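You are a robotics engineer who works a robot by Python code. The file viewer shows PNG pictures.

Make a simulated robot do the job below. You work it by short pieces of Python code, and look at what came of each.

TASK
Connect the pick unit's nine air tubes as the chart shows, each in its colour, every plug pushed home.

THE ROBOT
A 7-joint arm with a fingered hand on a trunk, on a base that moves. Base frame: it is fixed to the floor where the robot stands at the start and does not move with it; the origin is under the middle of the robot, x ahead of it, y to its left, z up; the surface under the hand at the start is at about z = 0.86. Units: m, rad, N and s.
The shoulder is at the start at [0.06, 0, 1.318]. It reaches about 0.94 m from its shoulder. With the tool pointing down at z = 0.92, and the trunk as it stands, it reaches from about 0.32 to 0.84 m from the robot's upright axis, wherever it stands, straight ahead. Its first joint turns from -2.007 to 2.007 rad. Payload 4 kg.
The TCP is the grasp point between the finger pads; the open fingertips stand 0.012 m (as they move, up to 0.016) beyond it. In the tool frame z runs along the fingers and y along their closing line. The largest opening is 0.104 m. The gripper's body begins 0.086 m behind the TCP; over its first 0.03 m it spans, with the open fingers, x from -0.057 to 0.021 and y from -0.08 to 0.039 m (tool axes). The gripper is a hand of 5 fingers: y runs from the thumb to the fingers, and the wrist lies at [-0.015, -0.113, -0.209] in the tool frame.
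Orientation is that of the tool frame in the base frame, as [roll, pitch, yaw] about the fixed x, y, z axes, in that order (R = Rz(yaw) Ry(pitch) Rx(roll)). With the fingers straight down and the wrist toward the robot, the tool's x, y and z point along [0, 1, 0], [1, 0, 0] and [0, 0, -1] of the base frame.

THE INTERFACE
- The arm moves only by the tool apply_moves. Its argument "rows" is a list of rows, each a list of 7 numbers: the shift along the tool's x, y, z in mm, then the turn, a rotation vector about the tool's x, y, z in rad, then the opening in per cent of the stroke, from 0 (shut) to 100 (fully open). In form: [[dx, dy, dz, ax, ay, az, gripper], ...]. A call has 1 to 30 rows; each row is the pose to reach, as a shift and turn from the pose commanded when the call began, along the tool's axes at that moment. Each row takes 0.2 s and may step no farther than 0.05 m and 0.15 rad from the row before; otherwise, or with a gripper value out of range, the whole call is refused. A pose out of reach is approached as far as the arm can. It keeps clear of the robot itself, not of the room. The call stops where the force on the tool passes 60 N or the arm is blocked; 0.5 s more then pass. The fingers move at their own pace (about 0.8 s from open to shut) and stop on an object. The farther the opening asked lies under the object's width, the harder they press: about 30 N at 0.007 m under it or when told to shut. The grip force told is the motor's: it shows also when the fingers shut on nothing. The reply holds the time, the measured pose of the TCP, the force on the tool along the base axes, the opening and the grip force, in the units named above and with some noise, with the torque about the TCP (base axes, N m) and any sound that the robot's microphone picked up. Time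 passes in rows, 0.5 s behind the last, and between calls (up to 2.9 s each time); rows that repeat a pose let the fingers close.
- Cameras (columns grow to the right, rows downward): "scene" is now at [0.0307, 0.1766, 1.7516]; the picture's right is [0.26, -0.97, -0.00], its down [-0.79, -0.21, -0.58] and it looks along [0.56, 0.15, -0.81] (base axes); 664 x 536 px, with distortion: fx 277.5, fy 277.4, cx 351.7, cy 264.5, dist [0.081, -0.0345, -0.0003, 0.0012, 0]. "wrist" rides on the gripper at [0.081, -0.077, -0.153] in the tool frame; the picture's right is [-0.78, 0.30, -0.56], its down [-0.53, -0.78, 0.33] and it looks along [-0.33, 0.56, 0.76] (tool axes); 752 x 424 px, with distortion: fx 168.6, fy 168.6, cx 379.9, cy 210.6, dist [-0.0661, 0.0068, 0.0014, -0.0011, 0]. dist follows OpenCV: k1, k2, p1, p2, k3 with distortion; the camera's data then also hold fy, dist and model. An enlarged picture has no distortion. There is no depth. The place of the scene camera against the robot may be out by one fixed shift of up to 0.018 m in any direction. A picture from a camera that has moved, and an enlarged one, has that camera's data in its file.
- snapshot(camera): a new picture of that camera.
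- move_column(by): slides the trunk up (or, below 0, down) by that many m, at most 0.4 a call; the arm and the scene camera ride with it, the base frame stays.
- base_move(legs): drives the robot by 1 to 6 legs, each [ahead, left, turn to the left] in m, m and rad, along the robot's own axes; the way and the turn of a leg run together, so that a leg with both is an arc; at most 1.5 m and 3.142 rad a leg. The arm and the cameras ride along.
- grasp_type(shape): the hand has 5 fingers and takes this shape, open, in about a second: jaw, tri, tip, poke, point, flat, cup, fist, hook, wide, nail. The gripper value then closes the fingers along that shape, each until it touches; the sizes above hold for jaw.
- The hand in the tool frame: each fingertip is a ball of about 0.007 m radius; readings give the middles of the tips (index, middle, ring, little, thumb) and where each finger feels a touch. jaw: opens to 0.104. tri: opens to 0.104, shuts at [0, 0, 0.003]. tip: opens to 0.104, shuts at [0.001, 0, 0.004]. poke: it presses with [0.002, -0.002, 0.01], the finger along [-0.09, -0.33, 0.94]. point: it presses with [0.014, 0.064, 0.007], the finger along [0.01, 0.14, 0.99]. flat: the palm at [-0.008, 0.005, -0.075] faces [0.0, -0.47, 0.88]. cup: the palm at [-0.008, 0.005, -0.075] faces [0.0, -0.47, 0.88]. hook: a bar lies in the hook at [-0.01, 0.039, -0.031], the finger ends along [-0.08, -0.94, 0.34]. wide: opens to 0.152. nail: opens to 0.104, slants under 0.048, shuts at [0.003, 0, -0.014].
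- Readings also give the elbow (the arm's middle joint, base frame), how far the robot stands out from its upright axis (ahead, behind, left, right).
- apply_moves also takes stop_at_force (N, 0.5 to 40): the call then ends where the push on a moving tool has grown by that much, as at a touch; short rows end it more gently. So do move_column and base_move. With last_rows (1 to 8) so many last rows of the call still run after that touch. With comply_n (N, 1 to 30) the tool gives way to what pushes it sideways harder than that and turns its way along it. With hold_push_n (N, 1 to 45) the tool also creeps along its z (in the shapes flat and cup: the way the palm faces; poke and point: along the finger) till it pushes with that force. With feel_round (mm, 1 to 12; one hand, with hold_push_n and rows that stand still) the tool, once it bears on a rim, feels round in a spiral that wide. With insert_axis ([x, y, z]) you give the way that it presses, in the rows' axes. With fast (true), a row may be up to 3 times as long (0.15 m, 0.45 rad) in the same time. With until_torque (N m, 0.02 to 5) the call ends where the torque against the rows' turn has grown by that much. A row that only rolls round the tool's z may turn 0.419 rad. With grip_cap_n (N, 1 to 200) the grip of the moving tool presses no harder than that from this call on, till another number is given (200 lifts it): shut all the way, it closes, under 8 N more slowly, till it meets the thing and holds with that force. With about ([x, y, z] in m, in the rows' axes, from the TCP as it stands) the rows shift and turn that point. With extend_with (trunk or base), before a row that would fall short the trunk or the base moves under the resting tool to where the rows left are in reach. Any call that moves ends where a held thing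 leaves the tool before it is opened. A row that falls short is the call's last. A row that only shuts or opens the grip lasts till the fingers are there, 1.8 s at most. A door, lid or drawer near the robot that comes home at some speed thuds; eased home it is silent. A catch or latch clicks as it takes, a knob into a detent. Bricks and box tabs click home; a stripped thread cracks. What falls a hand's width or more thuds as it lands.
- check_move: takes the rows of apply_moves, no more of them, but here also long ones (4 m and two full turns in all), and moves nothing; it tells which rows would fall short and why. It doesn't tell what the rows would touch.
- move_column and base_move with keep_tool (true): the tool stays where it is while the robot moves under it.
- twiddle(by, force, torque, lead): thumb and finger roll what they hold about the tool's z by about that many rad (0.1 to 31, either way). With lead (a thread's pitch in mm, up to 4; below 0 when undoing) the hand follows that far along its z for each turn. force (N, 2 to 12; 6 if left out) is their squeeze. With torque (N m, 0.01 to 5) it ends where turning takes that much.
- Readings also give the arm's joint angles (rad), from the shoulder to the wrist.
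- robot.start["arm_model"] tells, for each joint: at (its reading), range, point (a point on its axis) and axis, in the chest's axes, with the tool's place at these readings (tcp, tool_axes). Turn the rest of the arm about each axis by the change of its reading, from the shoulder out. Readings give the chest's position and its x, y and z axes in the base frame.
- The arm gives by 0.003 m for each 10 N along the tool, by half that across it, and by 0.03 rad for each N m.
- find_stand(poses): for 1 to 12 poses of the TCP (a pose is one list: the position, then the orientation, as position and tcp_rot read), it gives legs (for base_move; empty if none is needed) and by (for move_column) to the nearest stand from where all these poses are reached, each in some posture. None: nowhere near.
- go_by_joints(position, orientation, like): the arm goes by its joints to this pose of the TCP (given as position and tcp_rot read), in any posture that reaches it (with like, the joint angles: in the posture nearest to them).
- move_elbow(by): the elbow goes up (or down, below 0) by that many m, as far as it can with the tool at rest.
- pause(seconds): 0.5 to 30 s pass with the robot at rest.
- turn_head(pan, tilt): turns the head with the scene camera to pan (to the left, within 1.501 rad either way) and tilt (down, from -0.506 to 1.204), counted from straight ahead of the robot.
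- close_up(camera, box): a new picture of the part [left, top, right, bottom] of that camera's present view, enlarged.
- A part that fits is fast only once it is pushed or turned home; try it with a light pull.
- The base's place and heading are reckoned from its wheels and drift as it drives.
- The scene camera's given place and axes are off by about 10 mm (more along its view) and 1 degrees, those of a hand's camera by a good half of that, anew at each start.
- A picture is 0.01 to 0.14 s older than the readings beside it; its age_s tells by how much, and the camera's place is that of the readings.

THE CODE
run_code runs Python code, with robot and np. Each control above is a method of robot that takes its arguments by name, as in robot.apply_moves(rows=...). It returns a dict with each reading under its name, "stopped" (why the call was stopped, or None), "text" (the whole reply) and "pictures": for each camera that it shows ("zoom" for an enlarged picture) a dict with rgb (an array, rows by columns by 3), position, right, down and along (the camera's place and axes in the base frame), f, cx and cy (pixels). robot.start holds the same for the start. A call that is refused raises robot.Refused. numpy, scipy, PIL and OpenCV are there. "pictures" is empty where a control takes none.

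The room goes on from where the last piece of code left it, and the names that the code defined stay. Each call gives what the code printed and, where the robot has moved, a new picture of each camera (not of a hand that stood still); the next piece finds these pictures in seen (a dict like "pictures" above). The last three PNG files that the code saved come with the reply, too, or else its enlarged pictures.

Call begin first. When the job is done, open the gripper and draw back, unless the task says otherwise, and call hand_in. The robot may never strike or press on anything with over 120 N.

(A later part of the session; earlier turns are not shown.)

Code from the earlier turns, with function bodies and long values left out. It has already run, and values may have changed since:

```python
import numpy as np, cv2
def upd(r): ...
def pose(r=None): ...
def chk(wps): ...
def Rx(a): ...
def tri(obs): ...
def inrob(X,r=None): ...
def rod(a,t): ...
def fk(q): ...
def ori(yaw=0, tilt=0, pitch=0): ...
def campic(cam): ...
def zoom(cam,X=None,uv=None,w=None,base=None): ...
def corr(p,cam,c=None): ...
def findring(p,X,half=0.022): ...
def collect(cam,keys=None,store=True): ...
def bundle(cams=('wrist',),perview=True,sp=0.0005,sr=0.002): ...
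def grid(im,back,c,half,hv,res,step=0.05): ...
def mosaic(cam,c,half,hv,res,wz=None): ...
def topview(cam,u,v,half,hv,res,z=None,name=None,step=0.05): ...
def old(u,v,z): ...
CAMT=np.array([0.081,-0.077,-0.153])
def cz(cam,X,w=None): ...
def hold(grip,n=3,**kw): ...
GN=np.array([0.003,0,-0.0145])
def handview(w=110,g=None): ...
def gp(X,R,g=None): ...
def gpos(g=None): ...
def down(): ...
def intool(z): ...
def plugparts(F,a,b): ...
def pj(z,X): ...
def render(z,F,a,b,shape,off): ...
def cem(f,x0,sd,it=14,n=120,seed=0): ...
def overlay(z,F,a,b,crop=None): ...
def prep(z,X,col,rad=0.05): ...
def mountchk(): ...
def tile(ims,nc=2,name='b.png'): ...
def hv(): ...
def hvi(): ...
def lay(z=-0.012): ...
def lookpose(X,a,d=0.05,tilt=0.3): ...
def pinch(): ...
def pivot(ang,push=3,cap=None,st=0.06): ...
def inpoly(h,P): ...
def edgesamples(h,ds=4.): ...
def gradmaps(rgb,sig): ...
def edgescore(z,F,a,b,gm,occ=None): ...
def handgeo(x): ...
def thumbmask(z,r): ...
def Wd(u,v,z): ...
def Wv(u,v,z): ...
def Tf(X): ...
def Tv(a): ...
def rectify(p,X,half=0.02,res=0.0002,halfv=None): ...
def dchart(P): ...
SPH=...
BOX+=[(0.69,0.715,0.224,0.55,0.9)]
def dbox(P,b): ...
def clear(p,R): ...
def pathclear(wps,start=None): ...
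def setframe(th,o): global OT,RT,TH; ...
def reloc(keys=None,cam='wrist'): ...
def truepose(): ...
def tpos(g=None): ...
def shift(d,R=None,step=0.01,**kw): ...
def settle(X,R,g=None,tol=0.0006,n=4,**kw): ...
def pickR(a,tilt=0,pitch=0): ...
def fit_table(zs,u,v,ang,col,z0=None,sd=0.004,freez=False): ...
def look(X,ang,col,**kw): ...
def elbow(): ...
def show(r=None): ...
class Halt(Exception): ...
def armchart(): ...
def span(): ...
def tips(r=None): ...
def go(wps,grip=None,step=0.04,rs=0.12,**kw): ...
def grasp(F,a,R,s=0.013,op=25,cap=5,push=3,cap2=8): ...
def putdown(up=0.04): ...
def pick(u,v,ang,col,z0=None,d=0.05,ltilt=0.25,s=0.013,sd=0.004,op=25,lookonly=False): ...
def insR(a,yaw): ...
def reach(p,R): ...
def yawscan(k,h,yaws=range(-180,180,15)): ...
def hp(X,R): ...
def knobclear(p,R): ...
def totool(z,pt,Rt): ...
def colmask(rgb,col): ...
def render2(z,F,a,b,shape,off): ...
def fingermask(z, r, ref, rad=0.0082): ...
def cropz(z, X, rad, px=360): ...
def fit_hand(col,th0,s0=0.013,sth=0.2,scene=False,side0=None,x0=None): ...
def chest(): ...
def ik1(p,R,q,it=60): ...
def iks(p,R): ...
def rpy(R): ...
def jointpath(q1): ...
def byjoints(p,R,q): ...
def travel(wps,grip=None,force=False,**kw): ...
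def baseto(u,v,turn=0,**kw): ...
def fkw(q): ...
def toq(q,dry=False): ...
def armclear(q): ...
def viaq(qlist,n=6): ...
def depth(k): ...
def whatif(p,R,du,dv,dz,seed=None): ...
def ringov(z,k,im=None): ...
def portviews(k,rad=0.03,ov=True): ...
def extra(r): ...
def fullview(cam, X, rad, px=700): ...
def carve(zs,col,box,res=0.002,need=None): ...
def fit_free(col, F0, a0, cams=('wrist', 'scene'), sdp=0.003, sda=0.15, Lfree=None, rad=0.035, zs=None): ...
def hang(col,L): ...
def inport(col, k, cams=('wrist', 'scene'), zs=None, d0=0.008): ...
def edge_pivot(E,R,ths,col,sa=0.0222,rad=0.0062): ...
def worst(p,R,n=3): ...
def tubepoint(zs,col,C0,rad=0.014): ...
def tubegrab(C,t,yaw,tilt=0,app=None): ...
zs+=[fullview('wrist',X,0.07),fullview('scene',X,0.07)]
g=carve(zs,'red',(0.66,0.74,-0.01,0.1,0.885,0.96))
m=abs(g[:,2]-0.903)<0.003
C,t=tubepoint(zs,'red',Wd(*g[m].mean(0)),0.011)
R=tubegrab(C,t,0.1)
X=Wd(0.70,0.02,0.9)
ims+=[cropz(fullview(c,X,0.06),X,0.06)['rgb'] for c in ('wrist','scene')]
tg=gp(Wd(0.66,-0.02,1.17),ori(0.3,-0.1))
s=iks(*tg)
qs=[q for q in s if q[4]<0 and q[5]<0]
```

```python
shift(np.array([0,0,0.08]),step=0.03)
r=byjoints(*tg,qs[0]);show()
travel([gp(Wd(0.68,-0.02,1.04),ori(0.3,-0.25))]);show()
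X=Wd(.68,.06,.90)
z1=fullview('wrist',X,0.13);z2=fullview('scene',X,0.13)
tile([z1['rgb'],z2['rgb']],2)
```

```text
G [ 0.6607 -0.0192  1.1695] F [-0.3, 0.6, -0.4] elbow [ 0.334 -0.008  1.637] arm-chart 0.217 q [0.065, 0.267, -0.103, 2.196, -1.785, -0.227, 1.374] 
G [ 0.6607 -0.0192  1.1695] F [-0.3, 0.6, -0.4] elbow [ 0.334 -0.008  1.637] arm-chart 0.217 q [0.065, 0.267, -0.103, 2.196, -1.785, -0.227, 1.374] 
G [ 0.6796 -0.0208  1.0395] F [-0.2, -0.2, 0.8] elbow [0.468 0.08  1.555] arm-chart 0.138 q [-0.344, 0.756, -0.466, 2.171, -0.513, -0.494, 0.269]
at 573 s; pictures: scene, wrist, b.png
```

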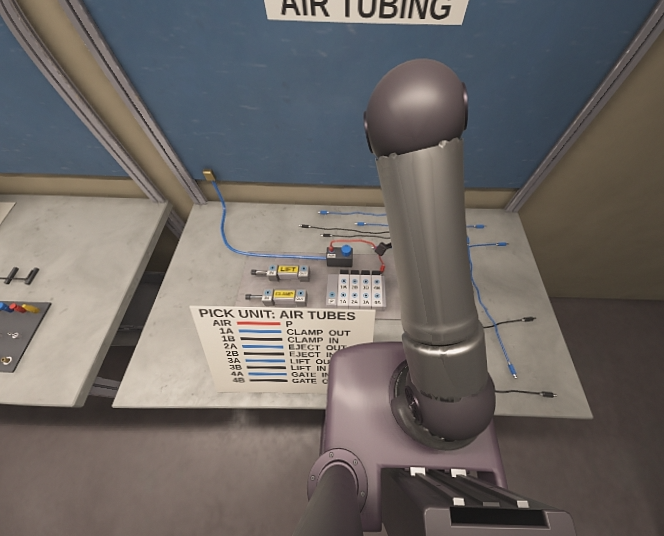

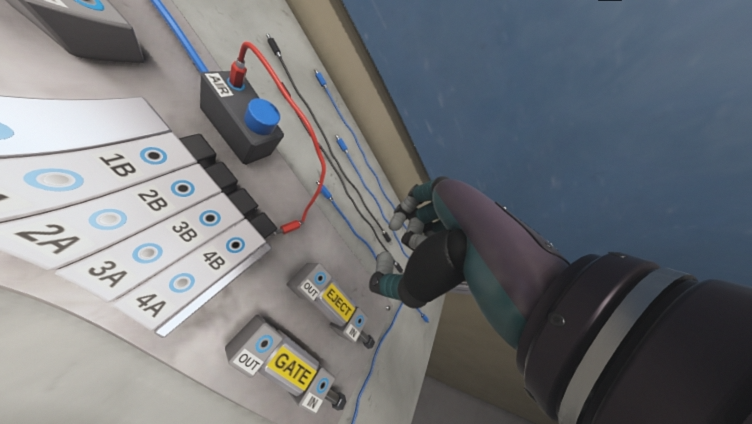

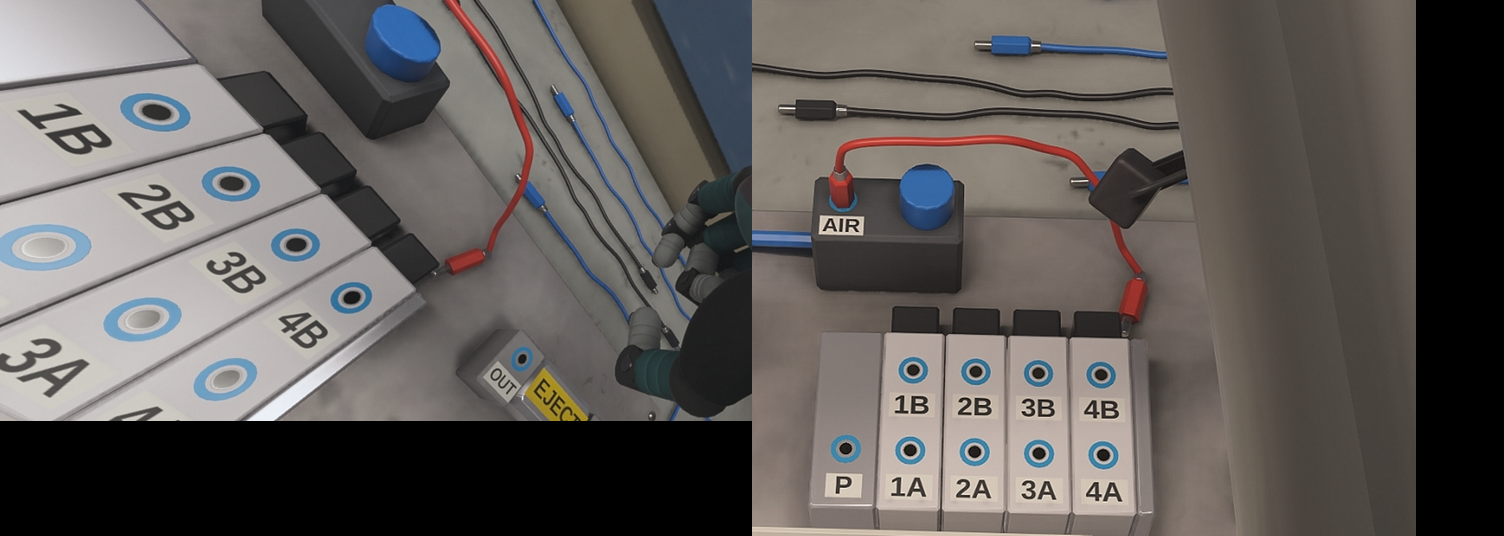

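```python
a0=Wv(np.cos(np.radians(170)),np.sin(np.radians(170)),0)
f=fit_free('red',Wd(.655,.032,.876),a0,sdp=0.005,sda=0.2)
print(Tf(f['Fw']),Tv(f['aw']))
zs=[z1,z2]
g=carve(zs,'red',(.66,.76,-.02,.22,.872,1.02),res=0.002)
for zz in np.arange(.88,1.0,.01):
    m=g[(g[:,2]>=zz)&(g[:,2]<zz+.01)&(g[:,1]<.17)]
    if len(m): print(round(zz,3),m.mean(0).round(4),len(m),m.std(0).round(4))
tile(f['ims'],2)
a=f['aw'].copy();a[2]=0;a/=np.linalg.norm(a)
for aa in (a,-a):
    R=pickR(aa);p,_=gp(f['Fw']-0.013*a,R);print(clear(p,R),worst(p,R));print(chk([(p+[0,0,.1],R),(p,R)])[:200])
```

```text
free fit: tip [0.6505 0.0352 0.8684] axis [-0.95  0.26 -0.15] Lfree 171.9 score 767 spread 1.0
[0.6619 0.0321 0.8702] [-0.9532  0.2635 -0.1483]
0.88 [0.6861 0.0315 0.8839] 707 [0.0221 0.0064 0.0028]
0.89 [0.6886 0.0341 0.8939] 647 [0.0253 0.0083 0.0028]
0.9 [0.6938 0.0384 0.904 ] 609 [0.0298 0.0115 0.0028]
0.91 [0.7043 0.0465 0.9141] 617 [0.0348 0.0167 0.0029]
0.92 [0.7163 0.0586 0.924 ] 669 [0.0351 0.0226 0.0028]
0.93 [0.7198 0.0671 0.934 ] 707 [0.0326 0.0247 0.0028]
0.94 [0.7198 0.0725 0.9439] 656 [0.0283 0.0241 0.0028]
0.95 [0.7184 0.0778 0.954 ] 644 [0.024  0.0237 0.0028]
0.96 [0.7167 0.087  0.9641] 682 [0.0194 0.0292 0.0028]
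0.97 [0.7137 0.0952 0.9741] 764 [0.0154 0.0305 0.0028]
0.98 [0.7097 0.1014 0.984 ] 790 [0.0106 0.0294 0.0028]
0.99 [0.7041 0.1048 0.994 ] 800 [0.0081 0.0274 0.0028]
{'chart': 0.202, 'wall': 0.161, 'table': 0.004, 'unit': -0.008, 'plugs': 0.058} [(1, 16, -0.008), (1, 14, -0.0065), (4, 6, -0.0033)]
every row is in reach
fingertips at the last pose, as now bent (base frame): [[0.568, 0.352, 0.871], [0.551, 0.372, 0.904], [0.535, 0.371, 0.912], [0.524, 0.369, 0.919], [0.558, 0.391, 0.872]]
{'chart': 0.163, 'wall': 0.23, 'table': 0.004, 'unit': -0.007, 'plugs': 0.115} [(4, 6, -0.0033), (9, 7, 0.0019), (4, 9, 0.0097)]
every row is in reach
fingertips at the last pose, as now bent (base frame): [[0.559, 0.391, 0.871], [0.576, 0.371, 0.904], [0.593, 0.372, 0.912], [0.603, 0.374, 0.919], [0.569, 0.352, 0.872]]
at 573 s; pictures: scene, wrist, b.png
```

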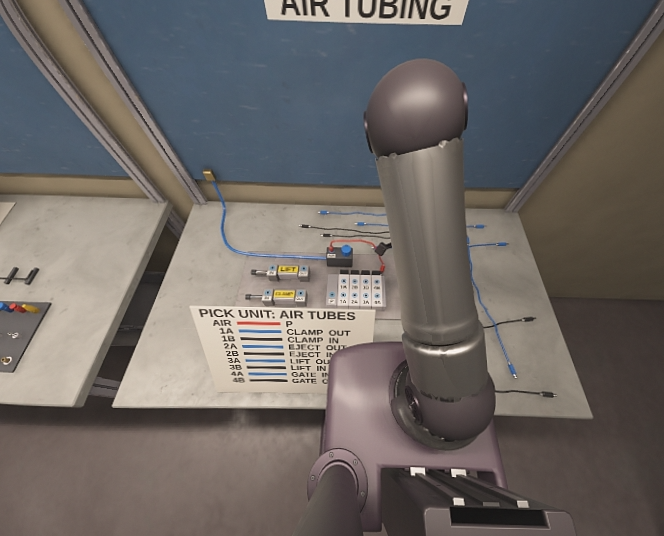

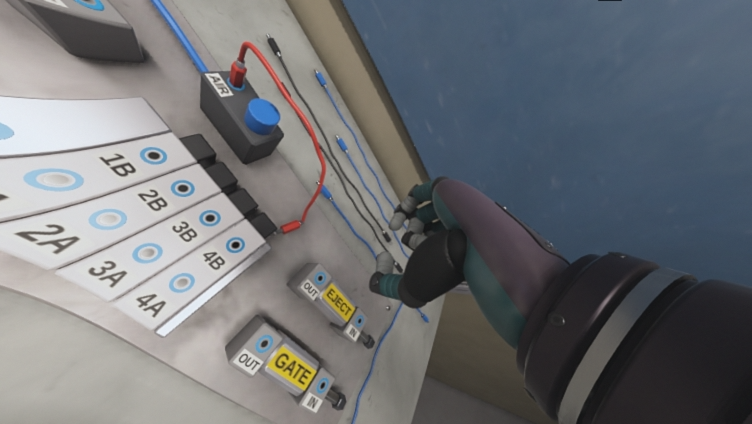

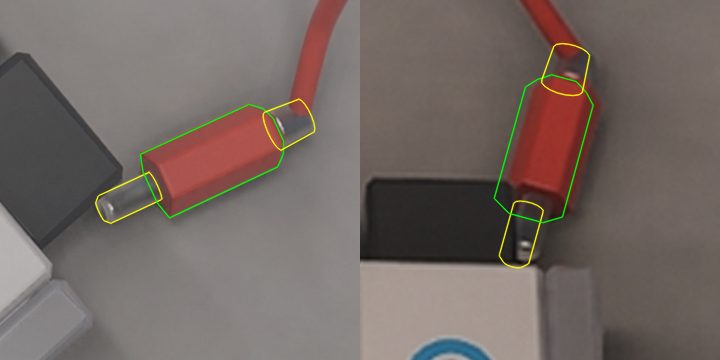

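```python
a=Wv(np.cos(np.radians(168)),np.sin(np.radians(168)),0)
travel([gp(Wd(.69,.0,1.04),ori(-0.8,-0.25)),gp(Wd(.70,.02,1.03),pickR(a,-0.25))],grip=25);show()
X=Wd(.672,.031,.876)
z3=fullview('wrist',Wd(.69,.05,.90),0.10)
F,a,b,im=look(X,168,'red',z0=.876,sd=0.004)
print(Tf(F),Tv(a))
tile([z3['rgb'],im],2)
```

```text
G [0.7004 0.0189 1.0309] F [0.0, -0.4, -0.3] elbow [0.39  0.311 1.363] arm-chart 0.137 q [-1.126, 1.388, -1.157, 1.745, 0.705, 0.831, 1.742] 
fit mid [0.6805 0.0257 0.876 ] ang 165.2 el 0.0 score 0.31 181
[0.6679 0.029  0.876 ] [-0.9669  0.2553  0.    ]
at 581 s; pictures: scene, wrist, b.png
```

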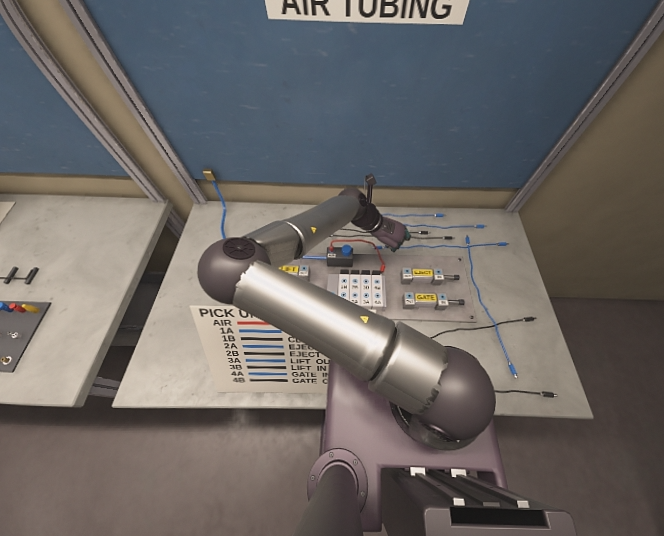

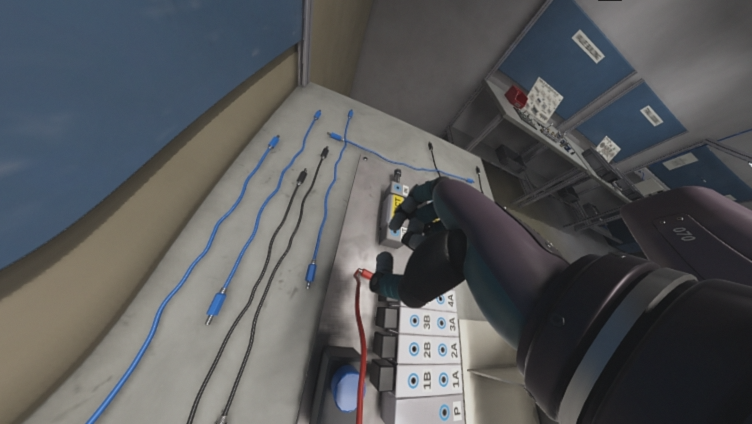

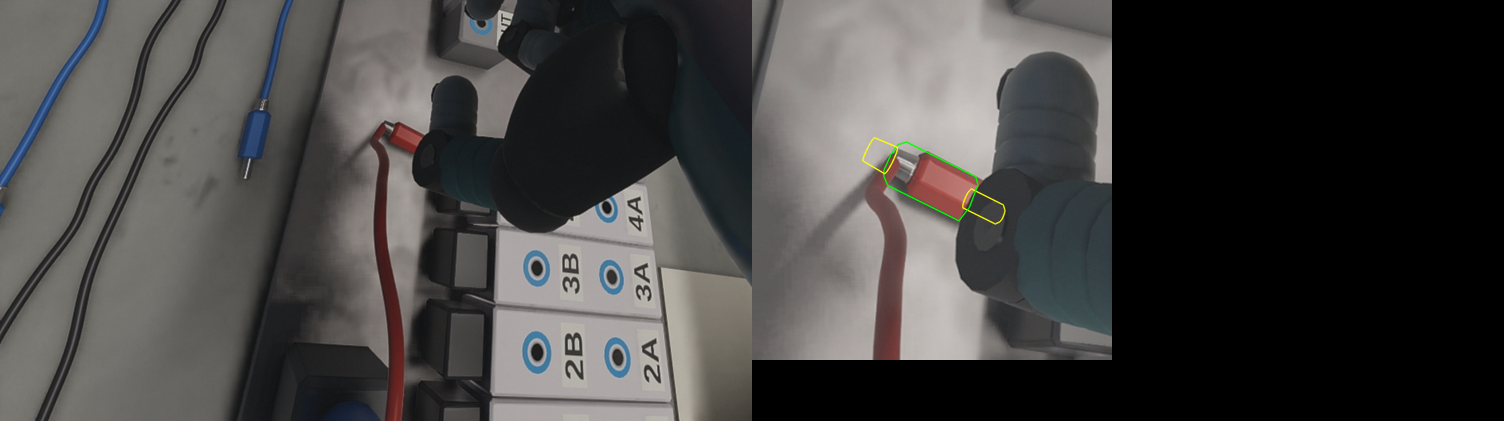

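```python
r=upd(robot.move_elbow(by=0.2));print(r['text'][:200]);show()
a=Wv(np.cos(np.radians(166)),np.sin(np.radians(166)),0)
travel([lookpose(Wd(.672,.031,.876),a,0.07,0.25)],grip=45);show();upd(robot.pause(seconds=0.5))
F,a,b,im=look(Wd(.672,.031,.876),166,'red',z0=.876,sd=0.004)
print(Tf(F),Tv(a))
z4=cz('wrist',Wd(.672,.031,.876))
f=fit_free('red',F,a,sdp=0.003,sda=0.1,zs=[z1,z4])
print(Tf(f['Fw']),Tv(f['aw']))
tile([im]+f['ims'],3)
```

```text
time_s: 583.0
position: [0.5915, 0.3761, 1.0161]
tcp_rot: [-3.141, -0.243, 0.329]
force: [0.8, 0.6, -0.1]
wrist_torque: [0.01, 0.01, -0.02]
gripper_width: 0.0259
grip_force: 0.1
shape: nail
fingertips
G [0.7001 0.0187 1.0309] F [0.8, 0.6, -0.1] elbow [0.485 0.125 1.519] arm-chart 0.185 q [-0.475, 0.895, -0.182, 1.747, -0.726, 0.838, 2.796] 
G [0.6918 0.0549 0.9375] F [1.0, 0.7, -0.1] elbow [0.499 0.196 1.436] arm-chart 0.140 q [-0.651, 1.176, -0.307, 1.611, -0.515, 0.737, 2.833] 
fit mid [0.6693 0.03   0.876 ] ang 107.6 el 0.0 score 0.57 203
[0.6653 0.0424 0.876 ] [-0.302   0.9533  0.    ]
free fit: tip [0.6595 0.0482 0.8692] axis [-0.49  0.75 -0.45] Lfree 62.9 score 416 spread 0.7
[0.6654 0.0392 0.8745] [-0.4924  0.7474 -0.446 ]
at 585 s; pictures: scene, wrist, b.png
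```

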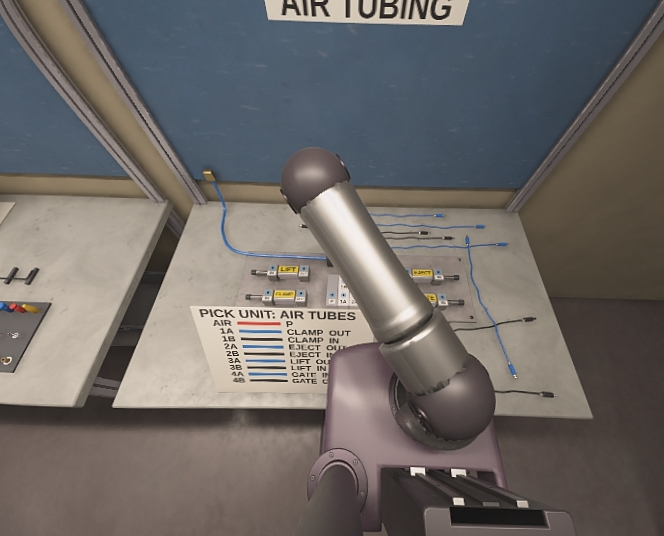

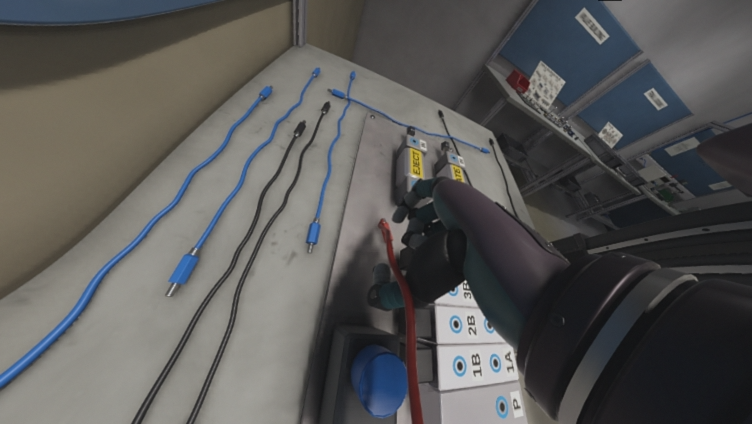

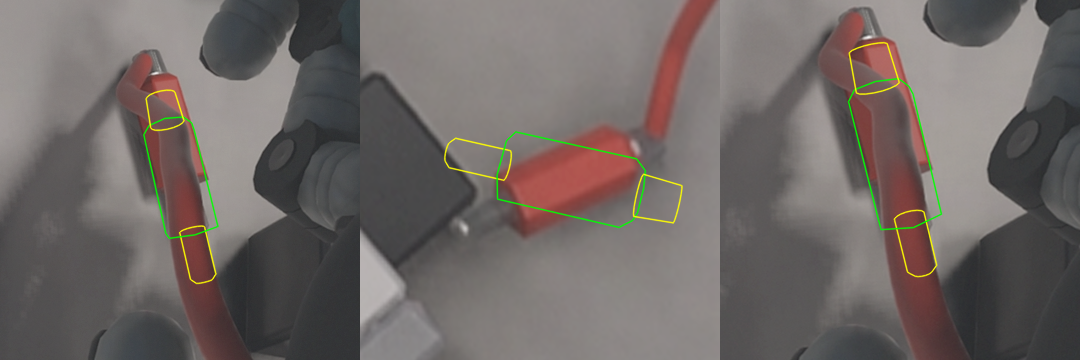

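```python
p,R=pose()
r=go([(p+Wv(-0.012,-0.012,0.02),R),(p+Wv(-0.035,-0.02,0.06),R),(p+Wv(-0.035,-0.02,0.11),R)],step=0.015);show()
X=Wd(.69,.05,.91)
za=fullview('wrist',X,0.10)
travel([gp(Wd(.68,-.02,1.06),ori(-0.8,-0.25)),gp(Wd(.69,-.05,1.04),ori(0.3,-0.25))],grip=25);show();upd(robot.pause(seconds=0.5))
zb=fullview('wrist',X,0.10)
tile([za['rgb'],zb['rgb']],2)
```

```text
G [0.658  0.0352 1.0468] F [-1.1, -0.7, 0.7] elbow [0.432 0.189 1.525] arm-chart 0.159 q [-0.784, 0.871, -0.473, 1.866, -0.417, 0.759, 2.662] 
G [ 0.6892 -0.0513  1.0407] F [0.5, -0.2, 0.0] elbow [0.472 0.253 1.374] arm-chart 0.136 q [-0.834, 1.349, -1.22, 2.133, -0.817, -1.042, 1.15]
at 594 s; pictures: scene, wrist, b.png
```

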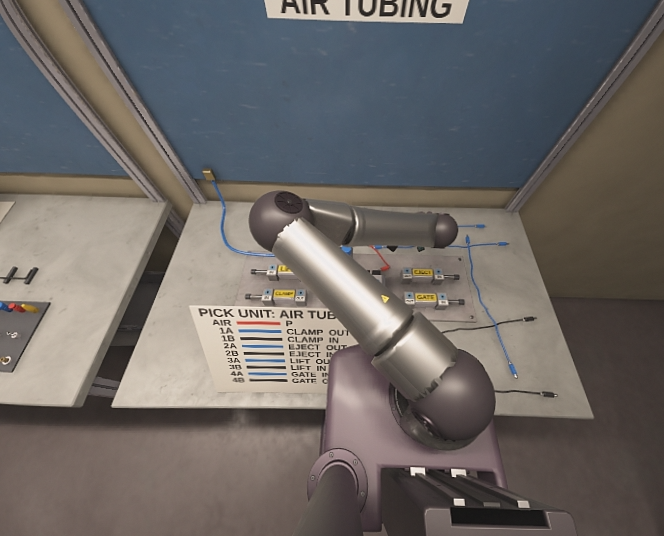

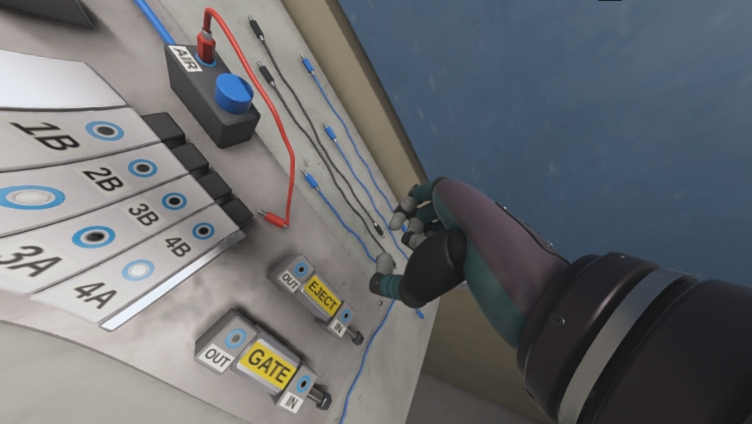

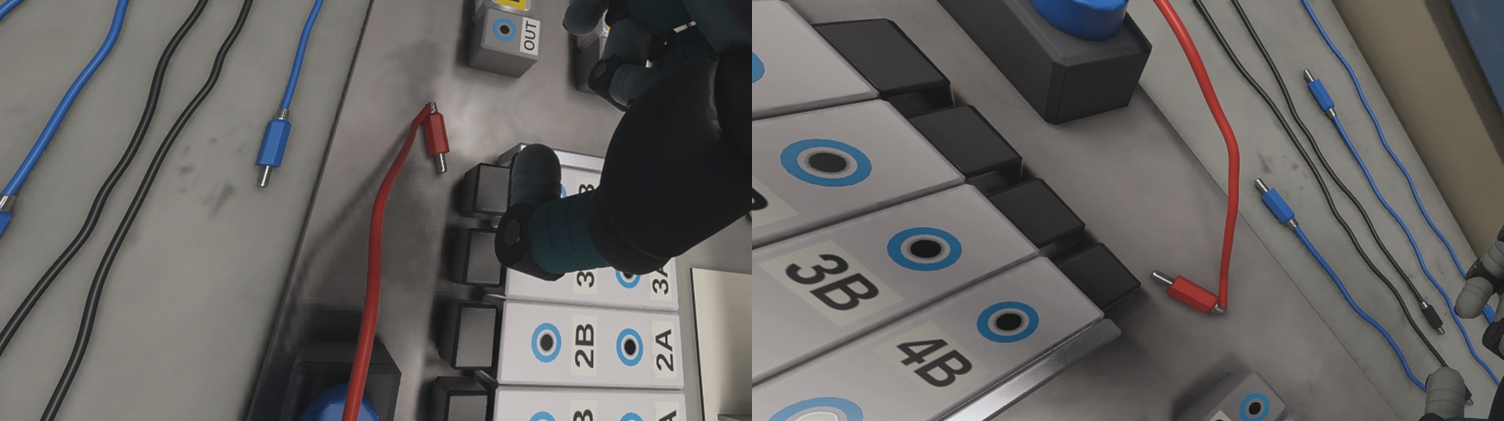

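```python
r=upd(robot.move_elbow(by=0.2));show()
g=carve([za,zb],'red',(.64,.76,-.03,.15,.872,1.02),res=0.001)
for zz in np.arange(.872,1.0,.006):
    m=g[(g[:,2]>=zz)&(g[:,2]<zz+.006)]
    if len(m): print(round(zz,3),m.mean(0).round(4),len(m),m.std(0).round(4))
a0=Wv(np.cos(np.radians(105)),np.sin(np.radians(105)),0)
f=fit_free('red',Wd(.667,.032,.876),a0,sdp=0.004,sda=0.15,zs=[za,zb])
print(Tf(f['Fw']),Tv(f['aw']));tile(f['ims'])
```

```text
G [ 0.6893 -0.0517  1.0408] F [0.0, -0.3, -0.4] elbow [ 0.468 -0.021  1.566] arm-chart 0.160 q [0.079, 0.703, -0.089, 2.129, -0.312, -0.393, -0.168] 
0.872 [0.6757 0.0176 0.8746] 2732 [0.0064 0.0079 0.0017]
0.878 [0.6762 0.0181 0.8804] 2644 [0.0068 0.0077 0.0017]
0.884 [0.6771 0.0189 0.8864] 2171 [0.0073 0.0071 0.0017]
0.89 [0.6783 0.0199 0.8923] 1692 [0.0078 0.0066 0.0017]
0.896 [0.6808 0.0211 0.8983] 1210 [0.008  0.0061 0.0017]
0.902 [0.6848 0.0227 0.9044] 860 [0.0062 0.0063 0.0017]
0.908 [0.6857 0.0259 0.9105] 829 [0.0062 0.0068 0.0017]
0.914 [0.6864 0.0293 0.9165] 824 [0.0067 0.0072 0.0017]
0.92 [0.6873 0.0329 0.9225] 825 [0.0071 0.0075 0.0017]
0.926 [0.688  0.0363 0.9285] 826 [0.0075 0.0079 0.0017]
0.932 [0.6894 0.0402 0.9345] 836 [0.0081 0.0085 0.0017]
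0.938 [0.6906 0.0441 0.9405] 855 [0.0085 0.009  0.0017]
0.944 [0.6919 0.0483 0.9465] 869 [0.0091 0.0099 0.0017]
0.95 [0.693  0.0524 0.9525] 849 [0.0096 0.0107 0.0017]
0.956 [0.6941 0.0569 0.9585] 829 [0.0101 0.0121 0.0017]
0.962 [0.6965 0.0647 0.9645] 885 [0.0102 0.0146 0.0017]
0.968 [0.6981 0.0734 0.9704] 803 [0.0093 0.0163 0.0017]
0.974 [0.6996 0.086  0.9763] 543 [0.0073 0.0164 0.0017]
0.98 [0.7011 0.1024 0.9827] 539 [0.0033 0.0114 0.0017]
0.986 [0.7006 0.1132 0.9884] 695 [0.0014 0.0073 0.0017]
0.992 [0.6995 0.1164 0.9934] 229 [0.0011 0.0047 0.0014]
0.998 [0.698  0.1195 0.998 ] 2 [0.     0.0005 0.    ]
free fit: tip [0.6642 0.0429 0.8769] axis [-0.36  0.93  0.02] Lfree 173.6 score 982 spread 0.1
[0.6685 0.0317 0.8767] [-0.3609  0.9325  0.0156]
at 597 s; pictures: scene, wrist, b.png
```

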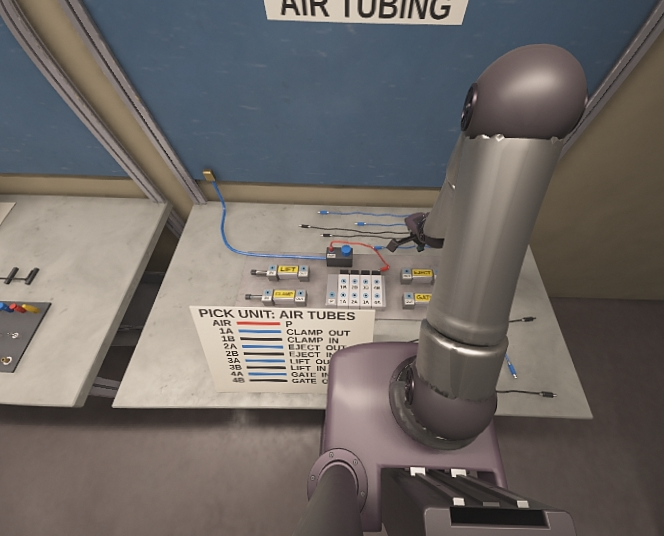

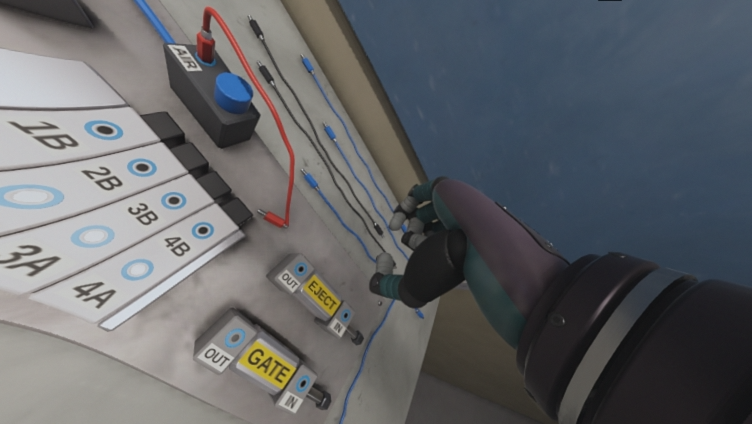

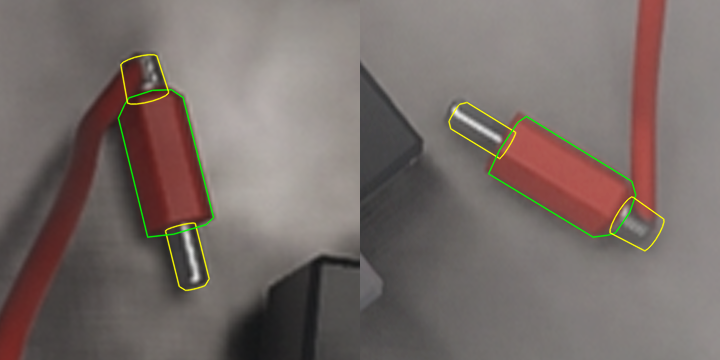

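```python
travel([gp(Wd(.70,-.02,1.03),ori(1.35,-0.2))],grip=25);show();upd(robot.pause(seconds=0.5))
zc=fullview('wrist',Wd(.685,.035,.915),0.07)
g=carve([za,zb,zc],'red',(.64,.76,-.03,.15,.872,1.02),res=0.001)
for zz in np.arange(.89,.96,.006):
    m=g[(g[:,2]>=zz)&(g[:,2]<zz+.006)]
    if len(m): print(round(zz,3),m.mean(0).round(4),len(m),m.std(0).round(4))
tile([zc['rgb']],1)
```

```text
G [ 0.6998 -0.0187  1.03  ] F [-0.7, 0.5, -0.2] elbow [ 0.479 -0.122  1.529] arm-chart 0.216 q [0.466, 0.855, 0.222, 1.798, -2.182, -0.618, 0.571] 
0.89 [0.6816 0.0186 0.8921] 839 [0.0085 0.0057 0.0017]
0.896 [0.6885 0.0221 0.8984] 474 [0.0039 0.0058 0.0017]
0.902 [0.6895 0.026  0.9044] 427 [0.004  0.0061 0.0017]
0.908 [0.6912 0.0307 0.9105] 382 [0.0039 0.0058 0.0017]
0.914 [0.6926 0.035  0.9165] 379 [0.0036 0.0055 0.0017]
0.92 [0.6939 0.0391 0.9225] 385 [0.0034 0.0052 0.0017]
0.926 [0.6951 0.0429 0.9285] 387 [0.0036 0.0053 0.0017]
0.932 [0.6968 0.0473 0.9345] 410 [0.0035 0.0053 0.0017]
0.938 [0.6983 0.0515 0.9405] 428 [0.0032 0.0052 0.0017]
0.944 [0.7    0.0566 0.9465] 448 [0.0029 0.0052 0.0017]
0.95 [0.7014 0.0612 0.9525] 445 [0.0029 0.0052 0.0017]
0.956 [0.703  0.0669 0.9585] 430 [0.0024 0.0054 0.0017]
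at 601 s; pictures: scene, wrist, b.png
```

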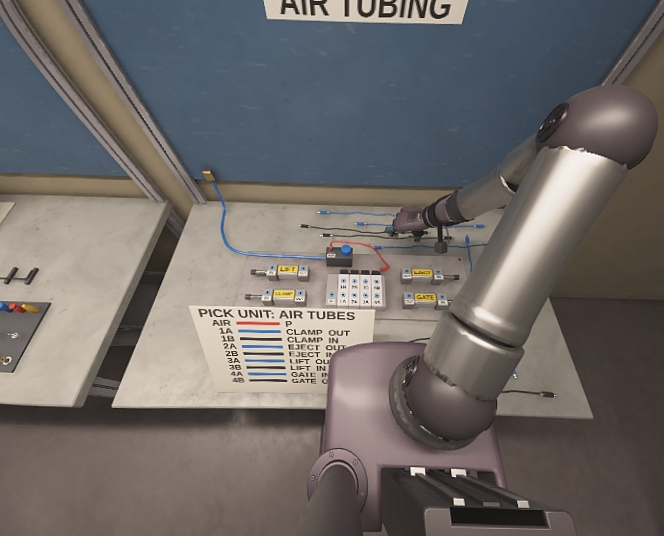

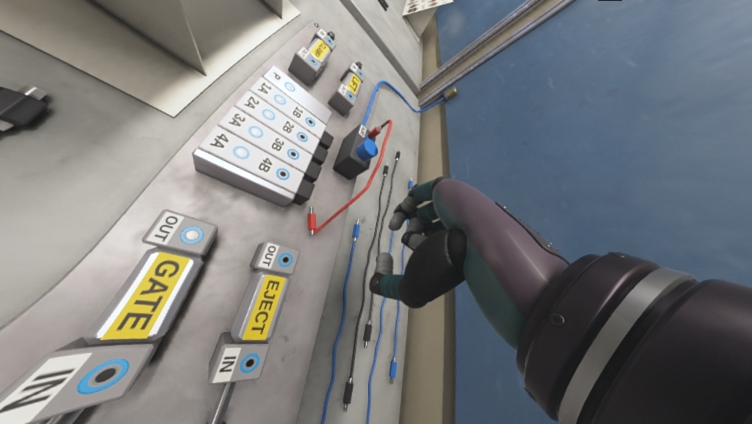

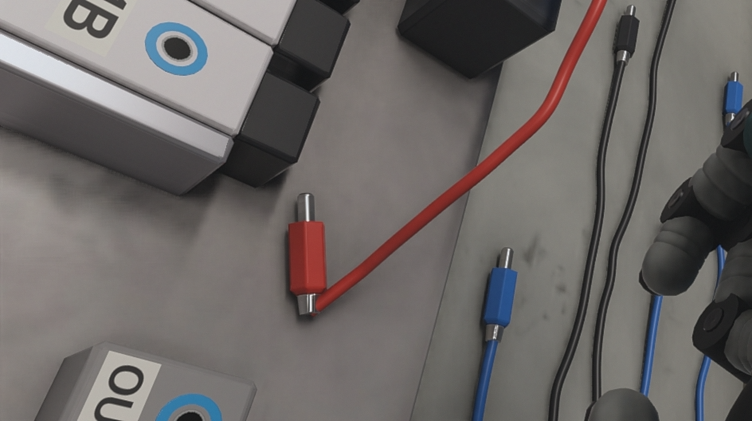

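```python
travel([gp(Wd(.70,-.02,1.01),ori(0.25,-0.15))],grip=25);show()
C=Wd(.690,.027,.9055);t=Wv(-.2,-.58,-.78);t/=np.linalg.norm(t)
R=tubegrab(C,t,0.25,-0.15);show()
i1=hvi()
r=go([gp(Wd(.700,.015,.93),R),gp(Wd(.708,.012,.95),ori(0.0,-0.15))],step=0.008);upd(robot.pause(seconds=1));show()
tile([i1,hvi()],2)
```

```text
G [ 0.7002 -0.0189  1.0096] F [-0.5, 0.2, -0.3] elbow [ 0.493 -0.024  1.542] arm-chart 0.144 q [0.084, 0.805, -0.019, 2.07, -0.258, -0.408, -0.12] 
tip gap 14.5
G [0.692  0.0275 0.9045] F [0.0, -0.6, 0.1] elbow [0.557 0.025 1.45 ] arm-chart 0.095 q [-0.084, 1.122, -0.052, 1.958, -0.063, -0.599, -0.159] 
G [0.7044 0.0105 0.9499] F [0.3, 0.9, 0.9] elbow [0.531 0.053 1.489] arm-chart 0.106 q [-0.187, 0.995, -0.133, 1.991, 0.206, -0.48, -0.117]
at 616 s; pictures: scene, wrist, b.png
```

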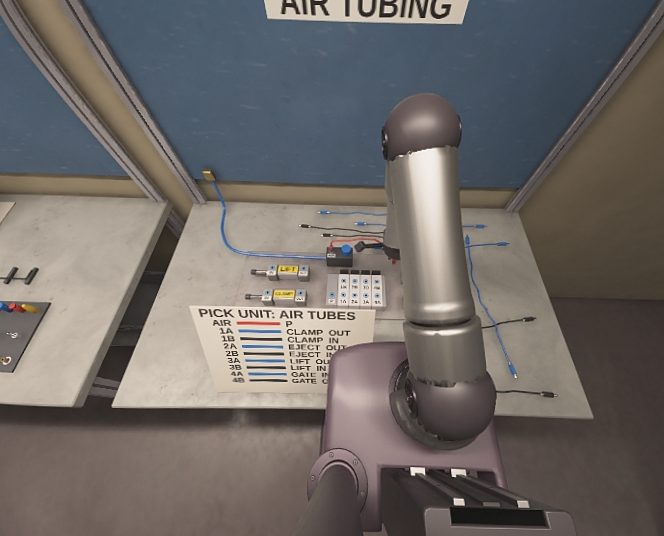

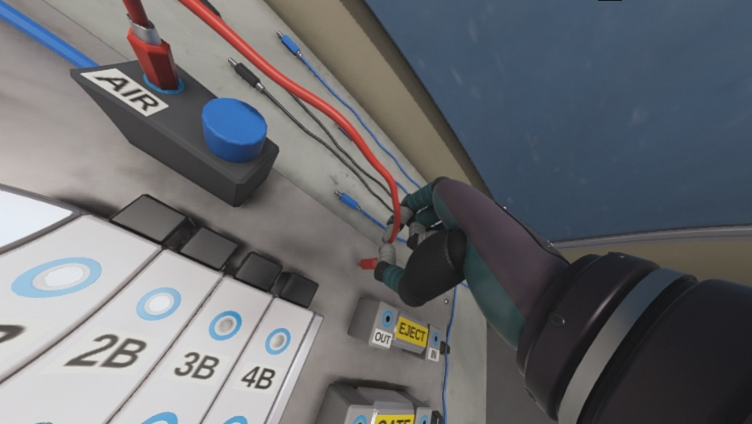

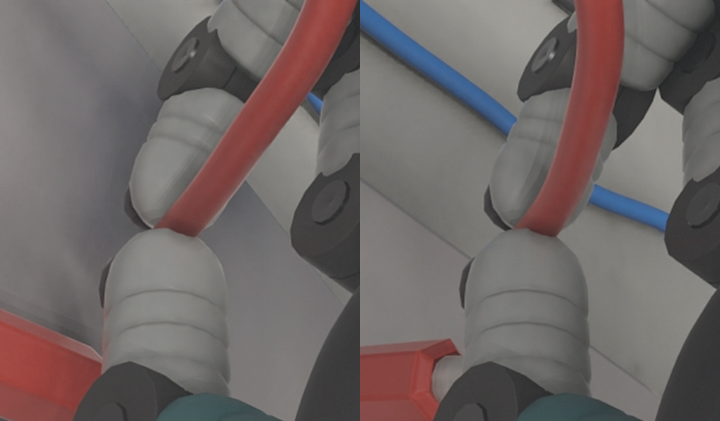

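```python
upd(robot.pause(seconds=3))
X=Wd(.70,.01,.915)
z1=fullview('wrist',X,0.06);z2=fullview('scene',X,0.07)
a0=Wv(-.3,.4,-.8);a0/=np.linalg.norm(a0)
f=fit_free('red',Wd(.69,.015,.895),a0,sdp=0.008,sda=0.3)
tile([z1['rgb'],z2['rgb']]+f['ims'],2)
```

```text
free fit: tip [ 0.6939 -0.0117  0.873 ] axis [ 0.01  0.   -1.  ] Lfree 46.5 score 509 spread 0.1
at 619 s; pictures: scene, wrist, b.png
```

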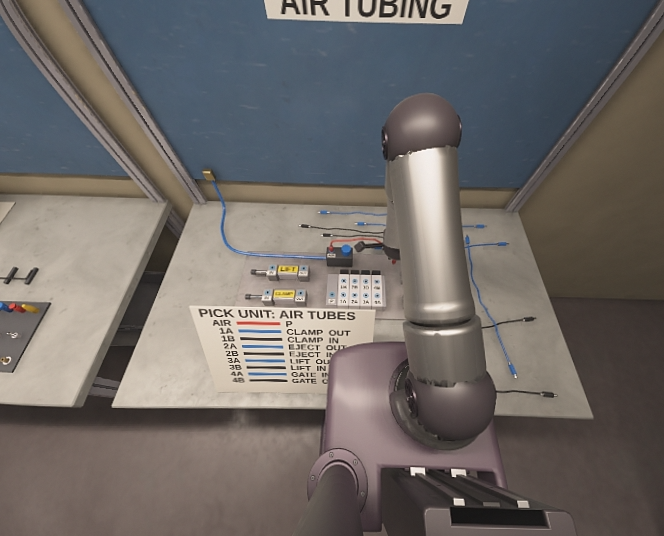

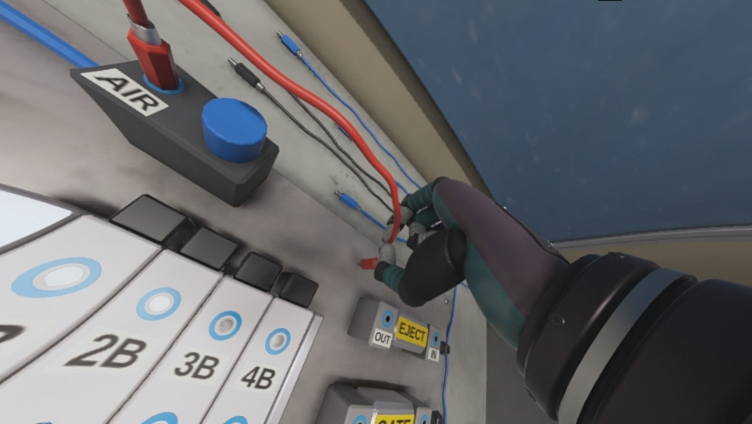

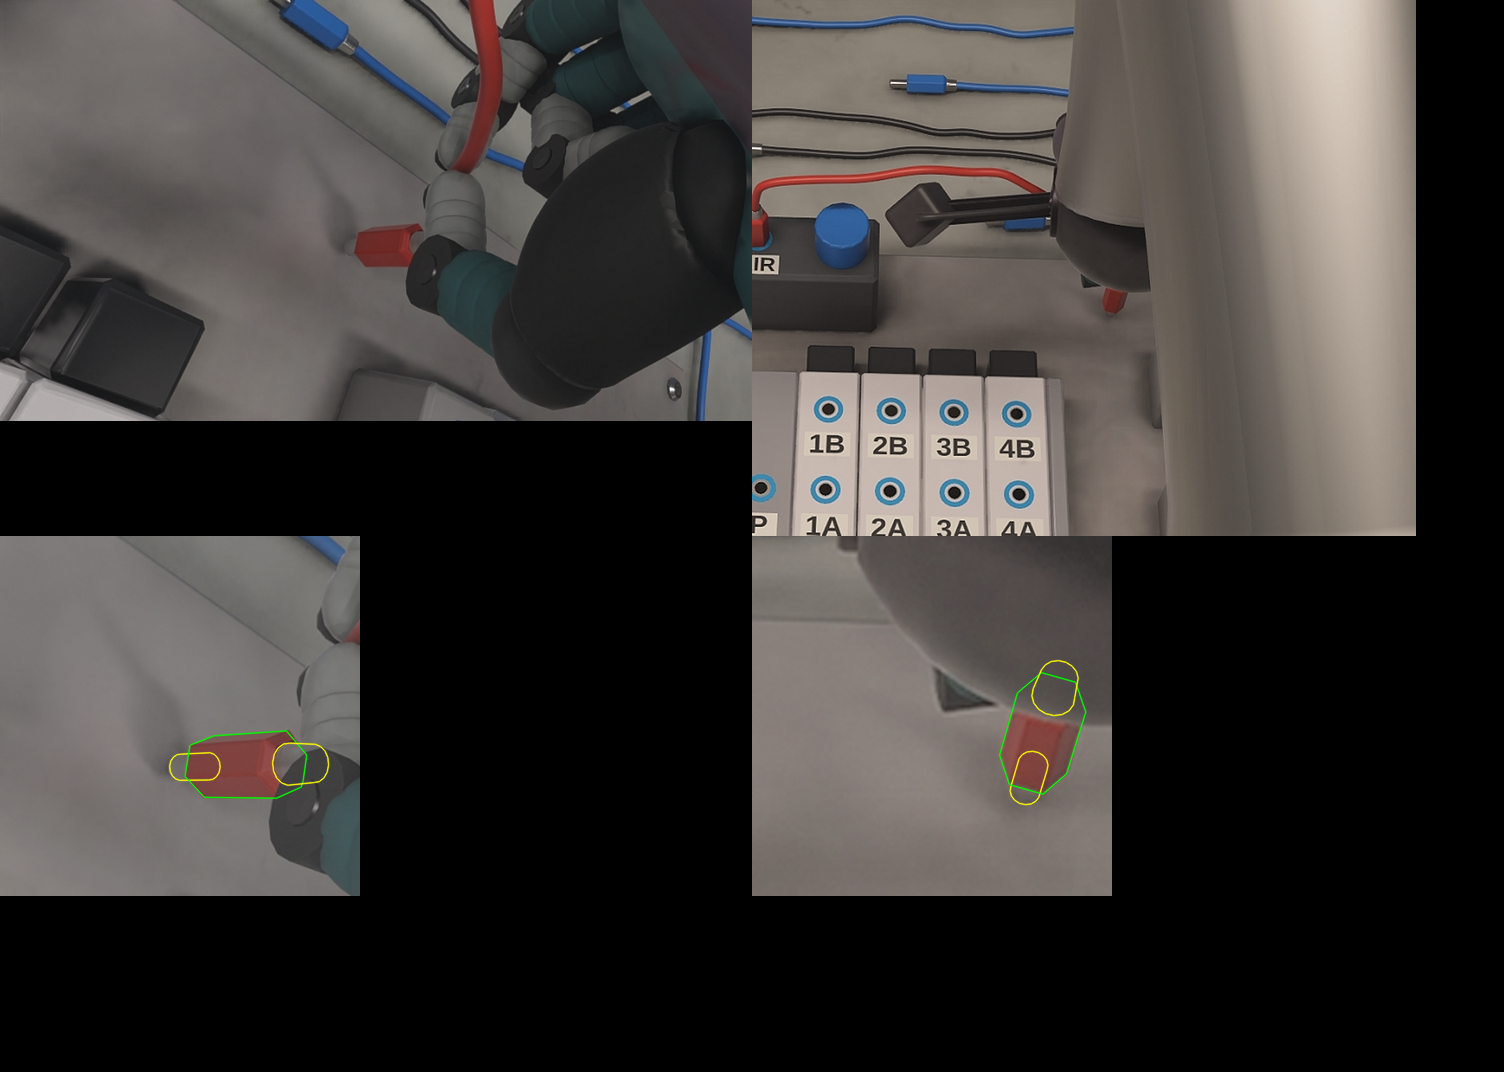

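```python
R=ori(0.0,-0.15);G0=Wd(.7165,.0105,.9499)
go([gp(G0,R)],step=0.005);upd(robot.pause(seconds=1.0))
wps=[gp(G0+Wv(0,.0385*np.sin(ph),-.0045+.0385*(np.cos(ph)-1)),R) for ph in np.radians([0,12,25,38,50,62,74,82])]
wps+=[gp(Wd(.7165,.058,.903),R),gp(Wd(.7165,.064,.893),R)]
print(pathclear(wps))
r=go(wps,step=0.004);show()
X=Wd(.706,.02,.88)
z1=fullview('wrist',X,0.05);z2=fullview('scene',X,0.07)
tile([z1['rgb'],z2['rgb']],2)
```

```text
{'chart': 0.114, 'wall': 0.195, 'table': 0.027, 'unit': 0.015, 'plugs': 0.062}
G [0.7155 0.0621 0.8923] F [-0.3, -0.6, 0.1] elbow [0.546 0.111 1.431] arm-chart 0.100 q [-0.351, 1.18, -0.152, 1.845, 0.384, -0.501, -0.115]
at 628 s; pictures: scene, wrist, b.png
```

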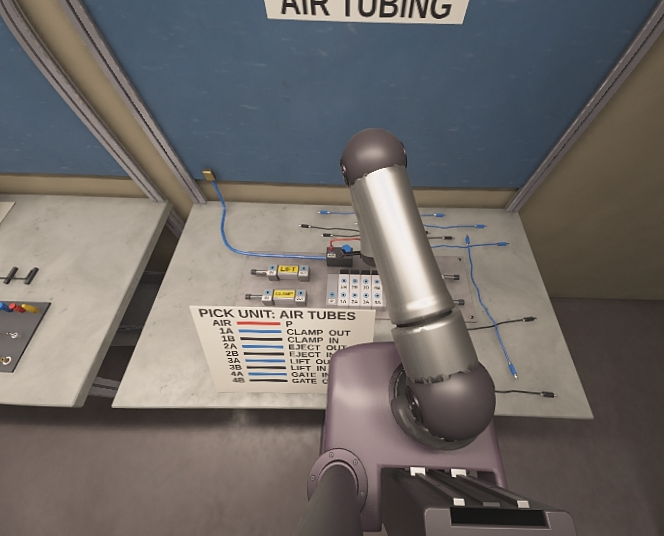

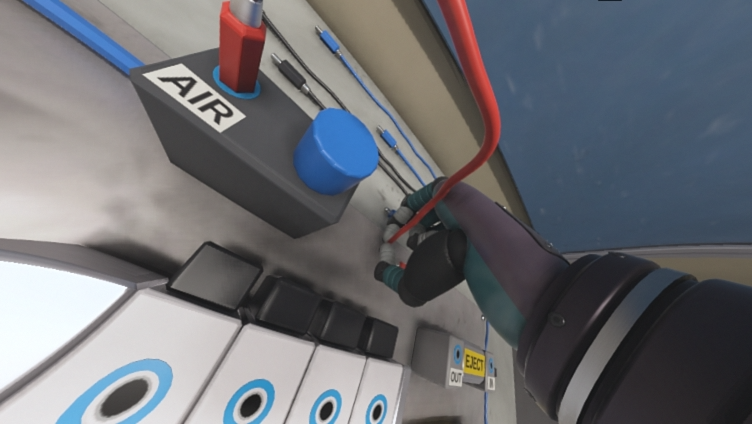

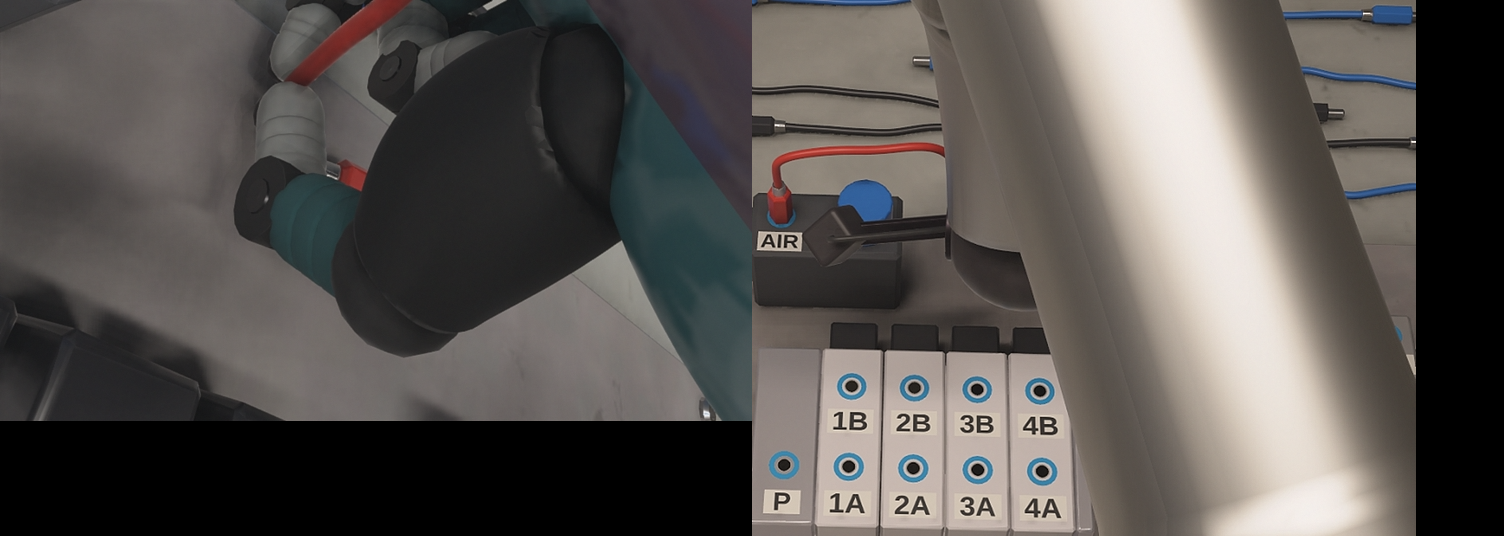

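```python
hold(25,3)
R=ori(0.0,-0.15)
go([gp(Wd(.7165,.045,.90),R),gp(Wd(.715,.0,.925),R),gp(Wd(.705,-.02,.95),ori(0.1,-0.25))],step=0.01);show();upd(robot.pause(seconds=1))
X=Wd(.705,.015,.876)
z1=fullview('wrist',X,0.06)
F,a,b,im=look(X,-95,'red',z0=.876,sd=0.006)
print(Tf(F),Tv(a))
tile([z1['rgb'],im],2)
```

```text
G [ 0.7045 -0.0184  0.9487] F [-0.2, -0.9, 0.2] elbow [0.534 0.052 1.485] arm-chart 0.111 q [-0.18, 1.007, -0.188, 1.997, 0.119, -0.508, -0.175] 
fit mid [ 0.7065 -0.0002  0.876 ] ang -66.8 el 0.0 score 0.61 372
[ 0.7116 -0.0121  0.876 ] [ 0.3934 -0.9194  0.    ]
at 633 s; pictures: scene, wrist, b.png
```

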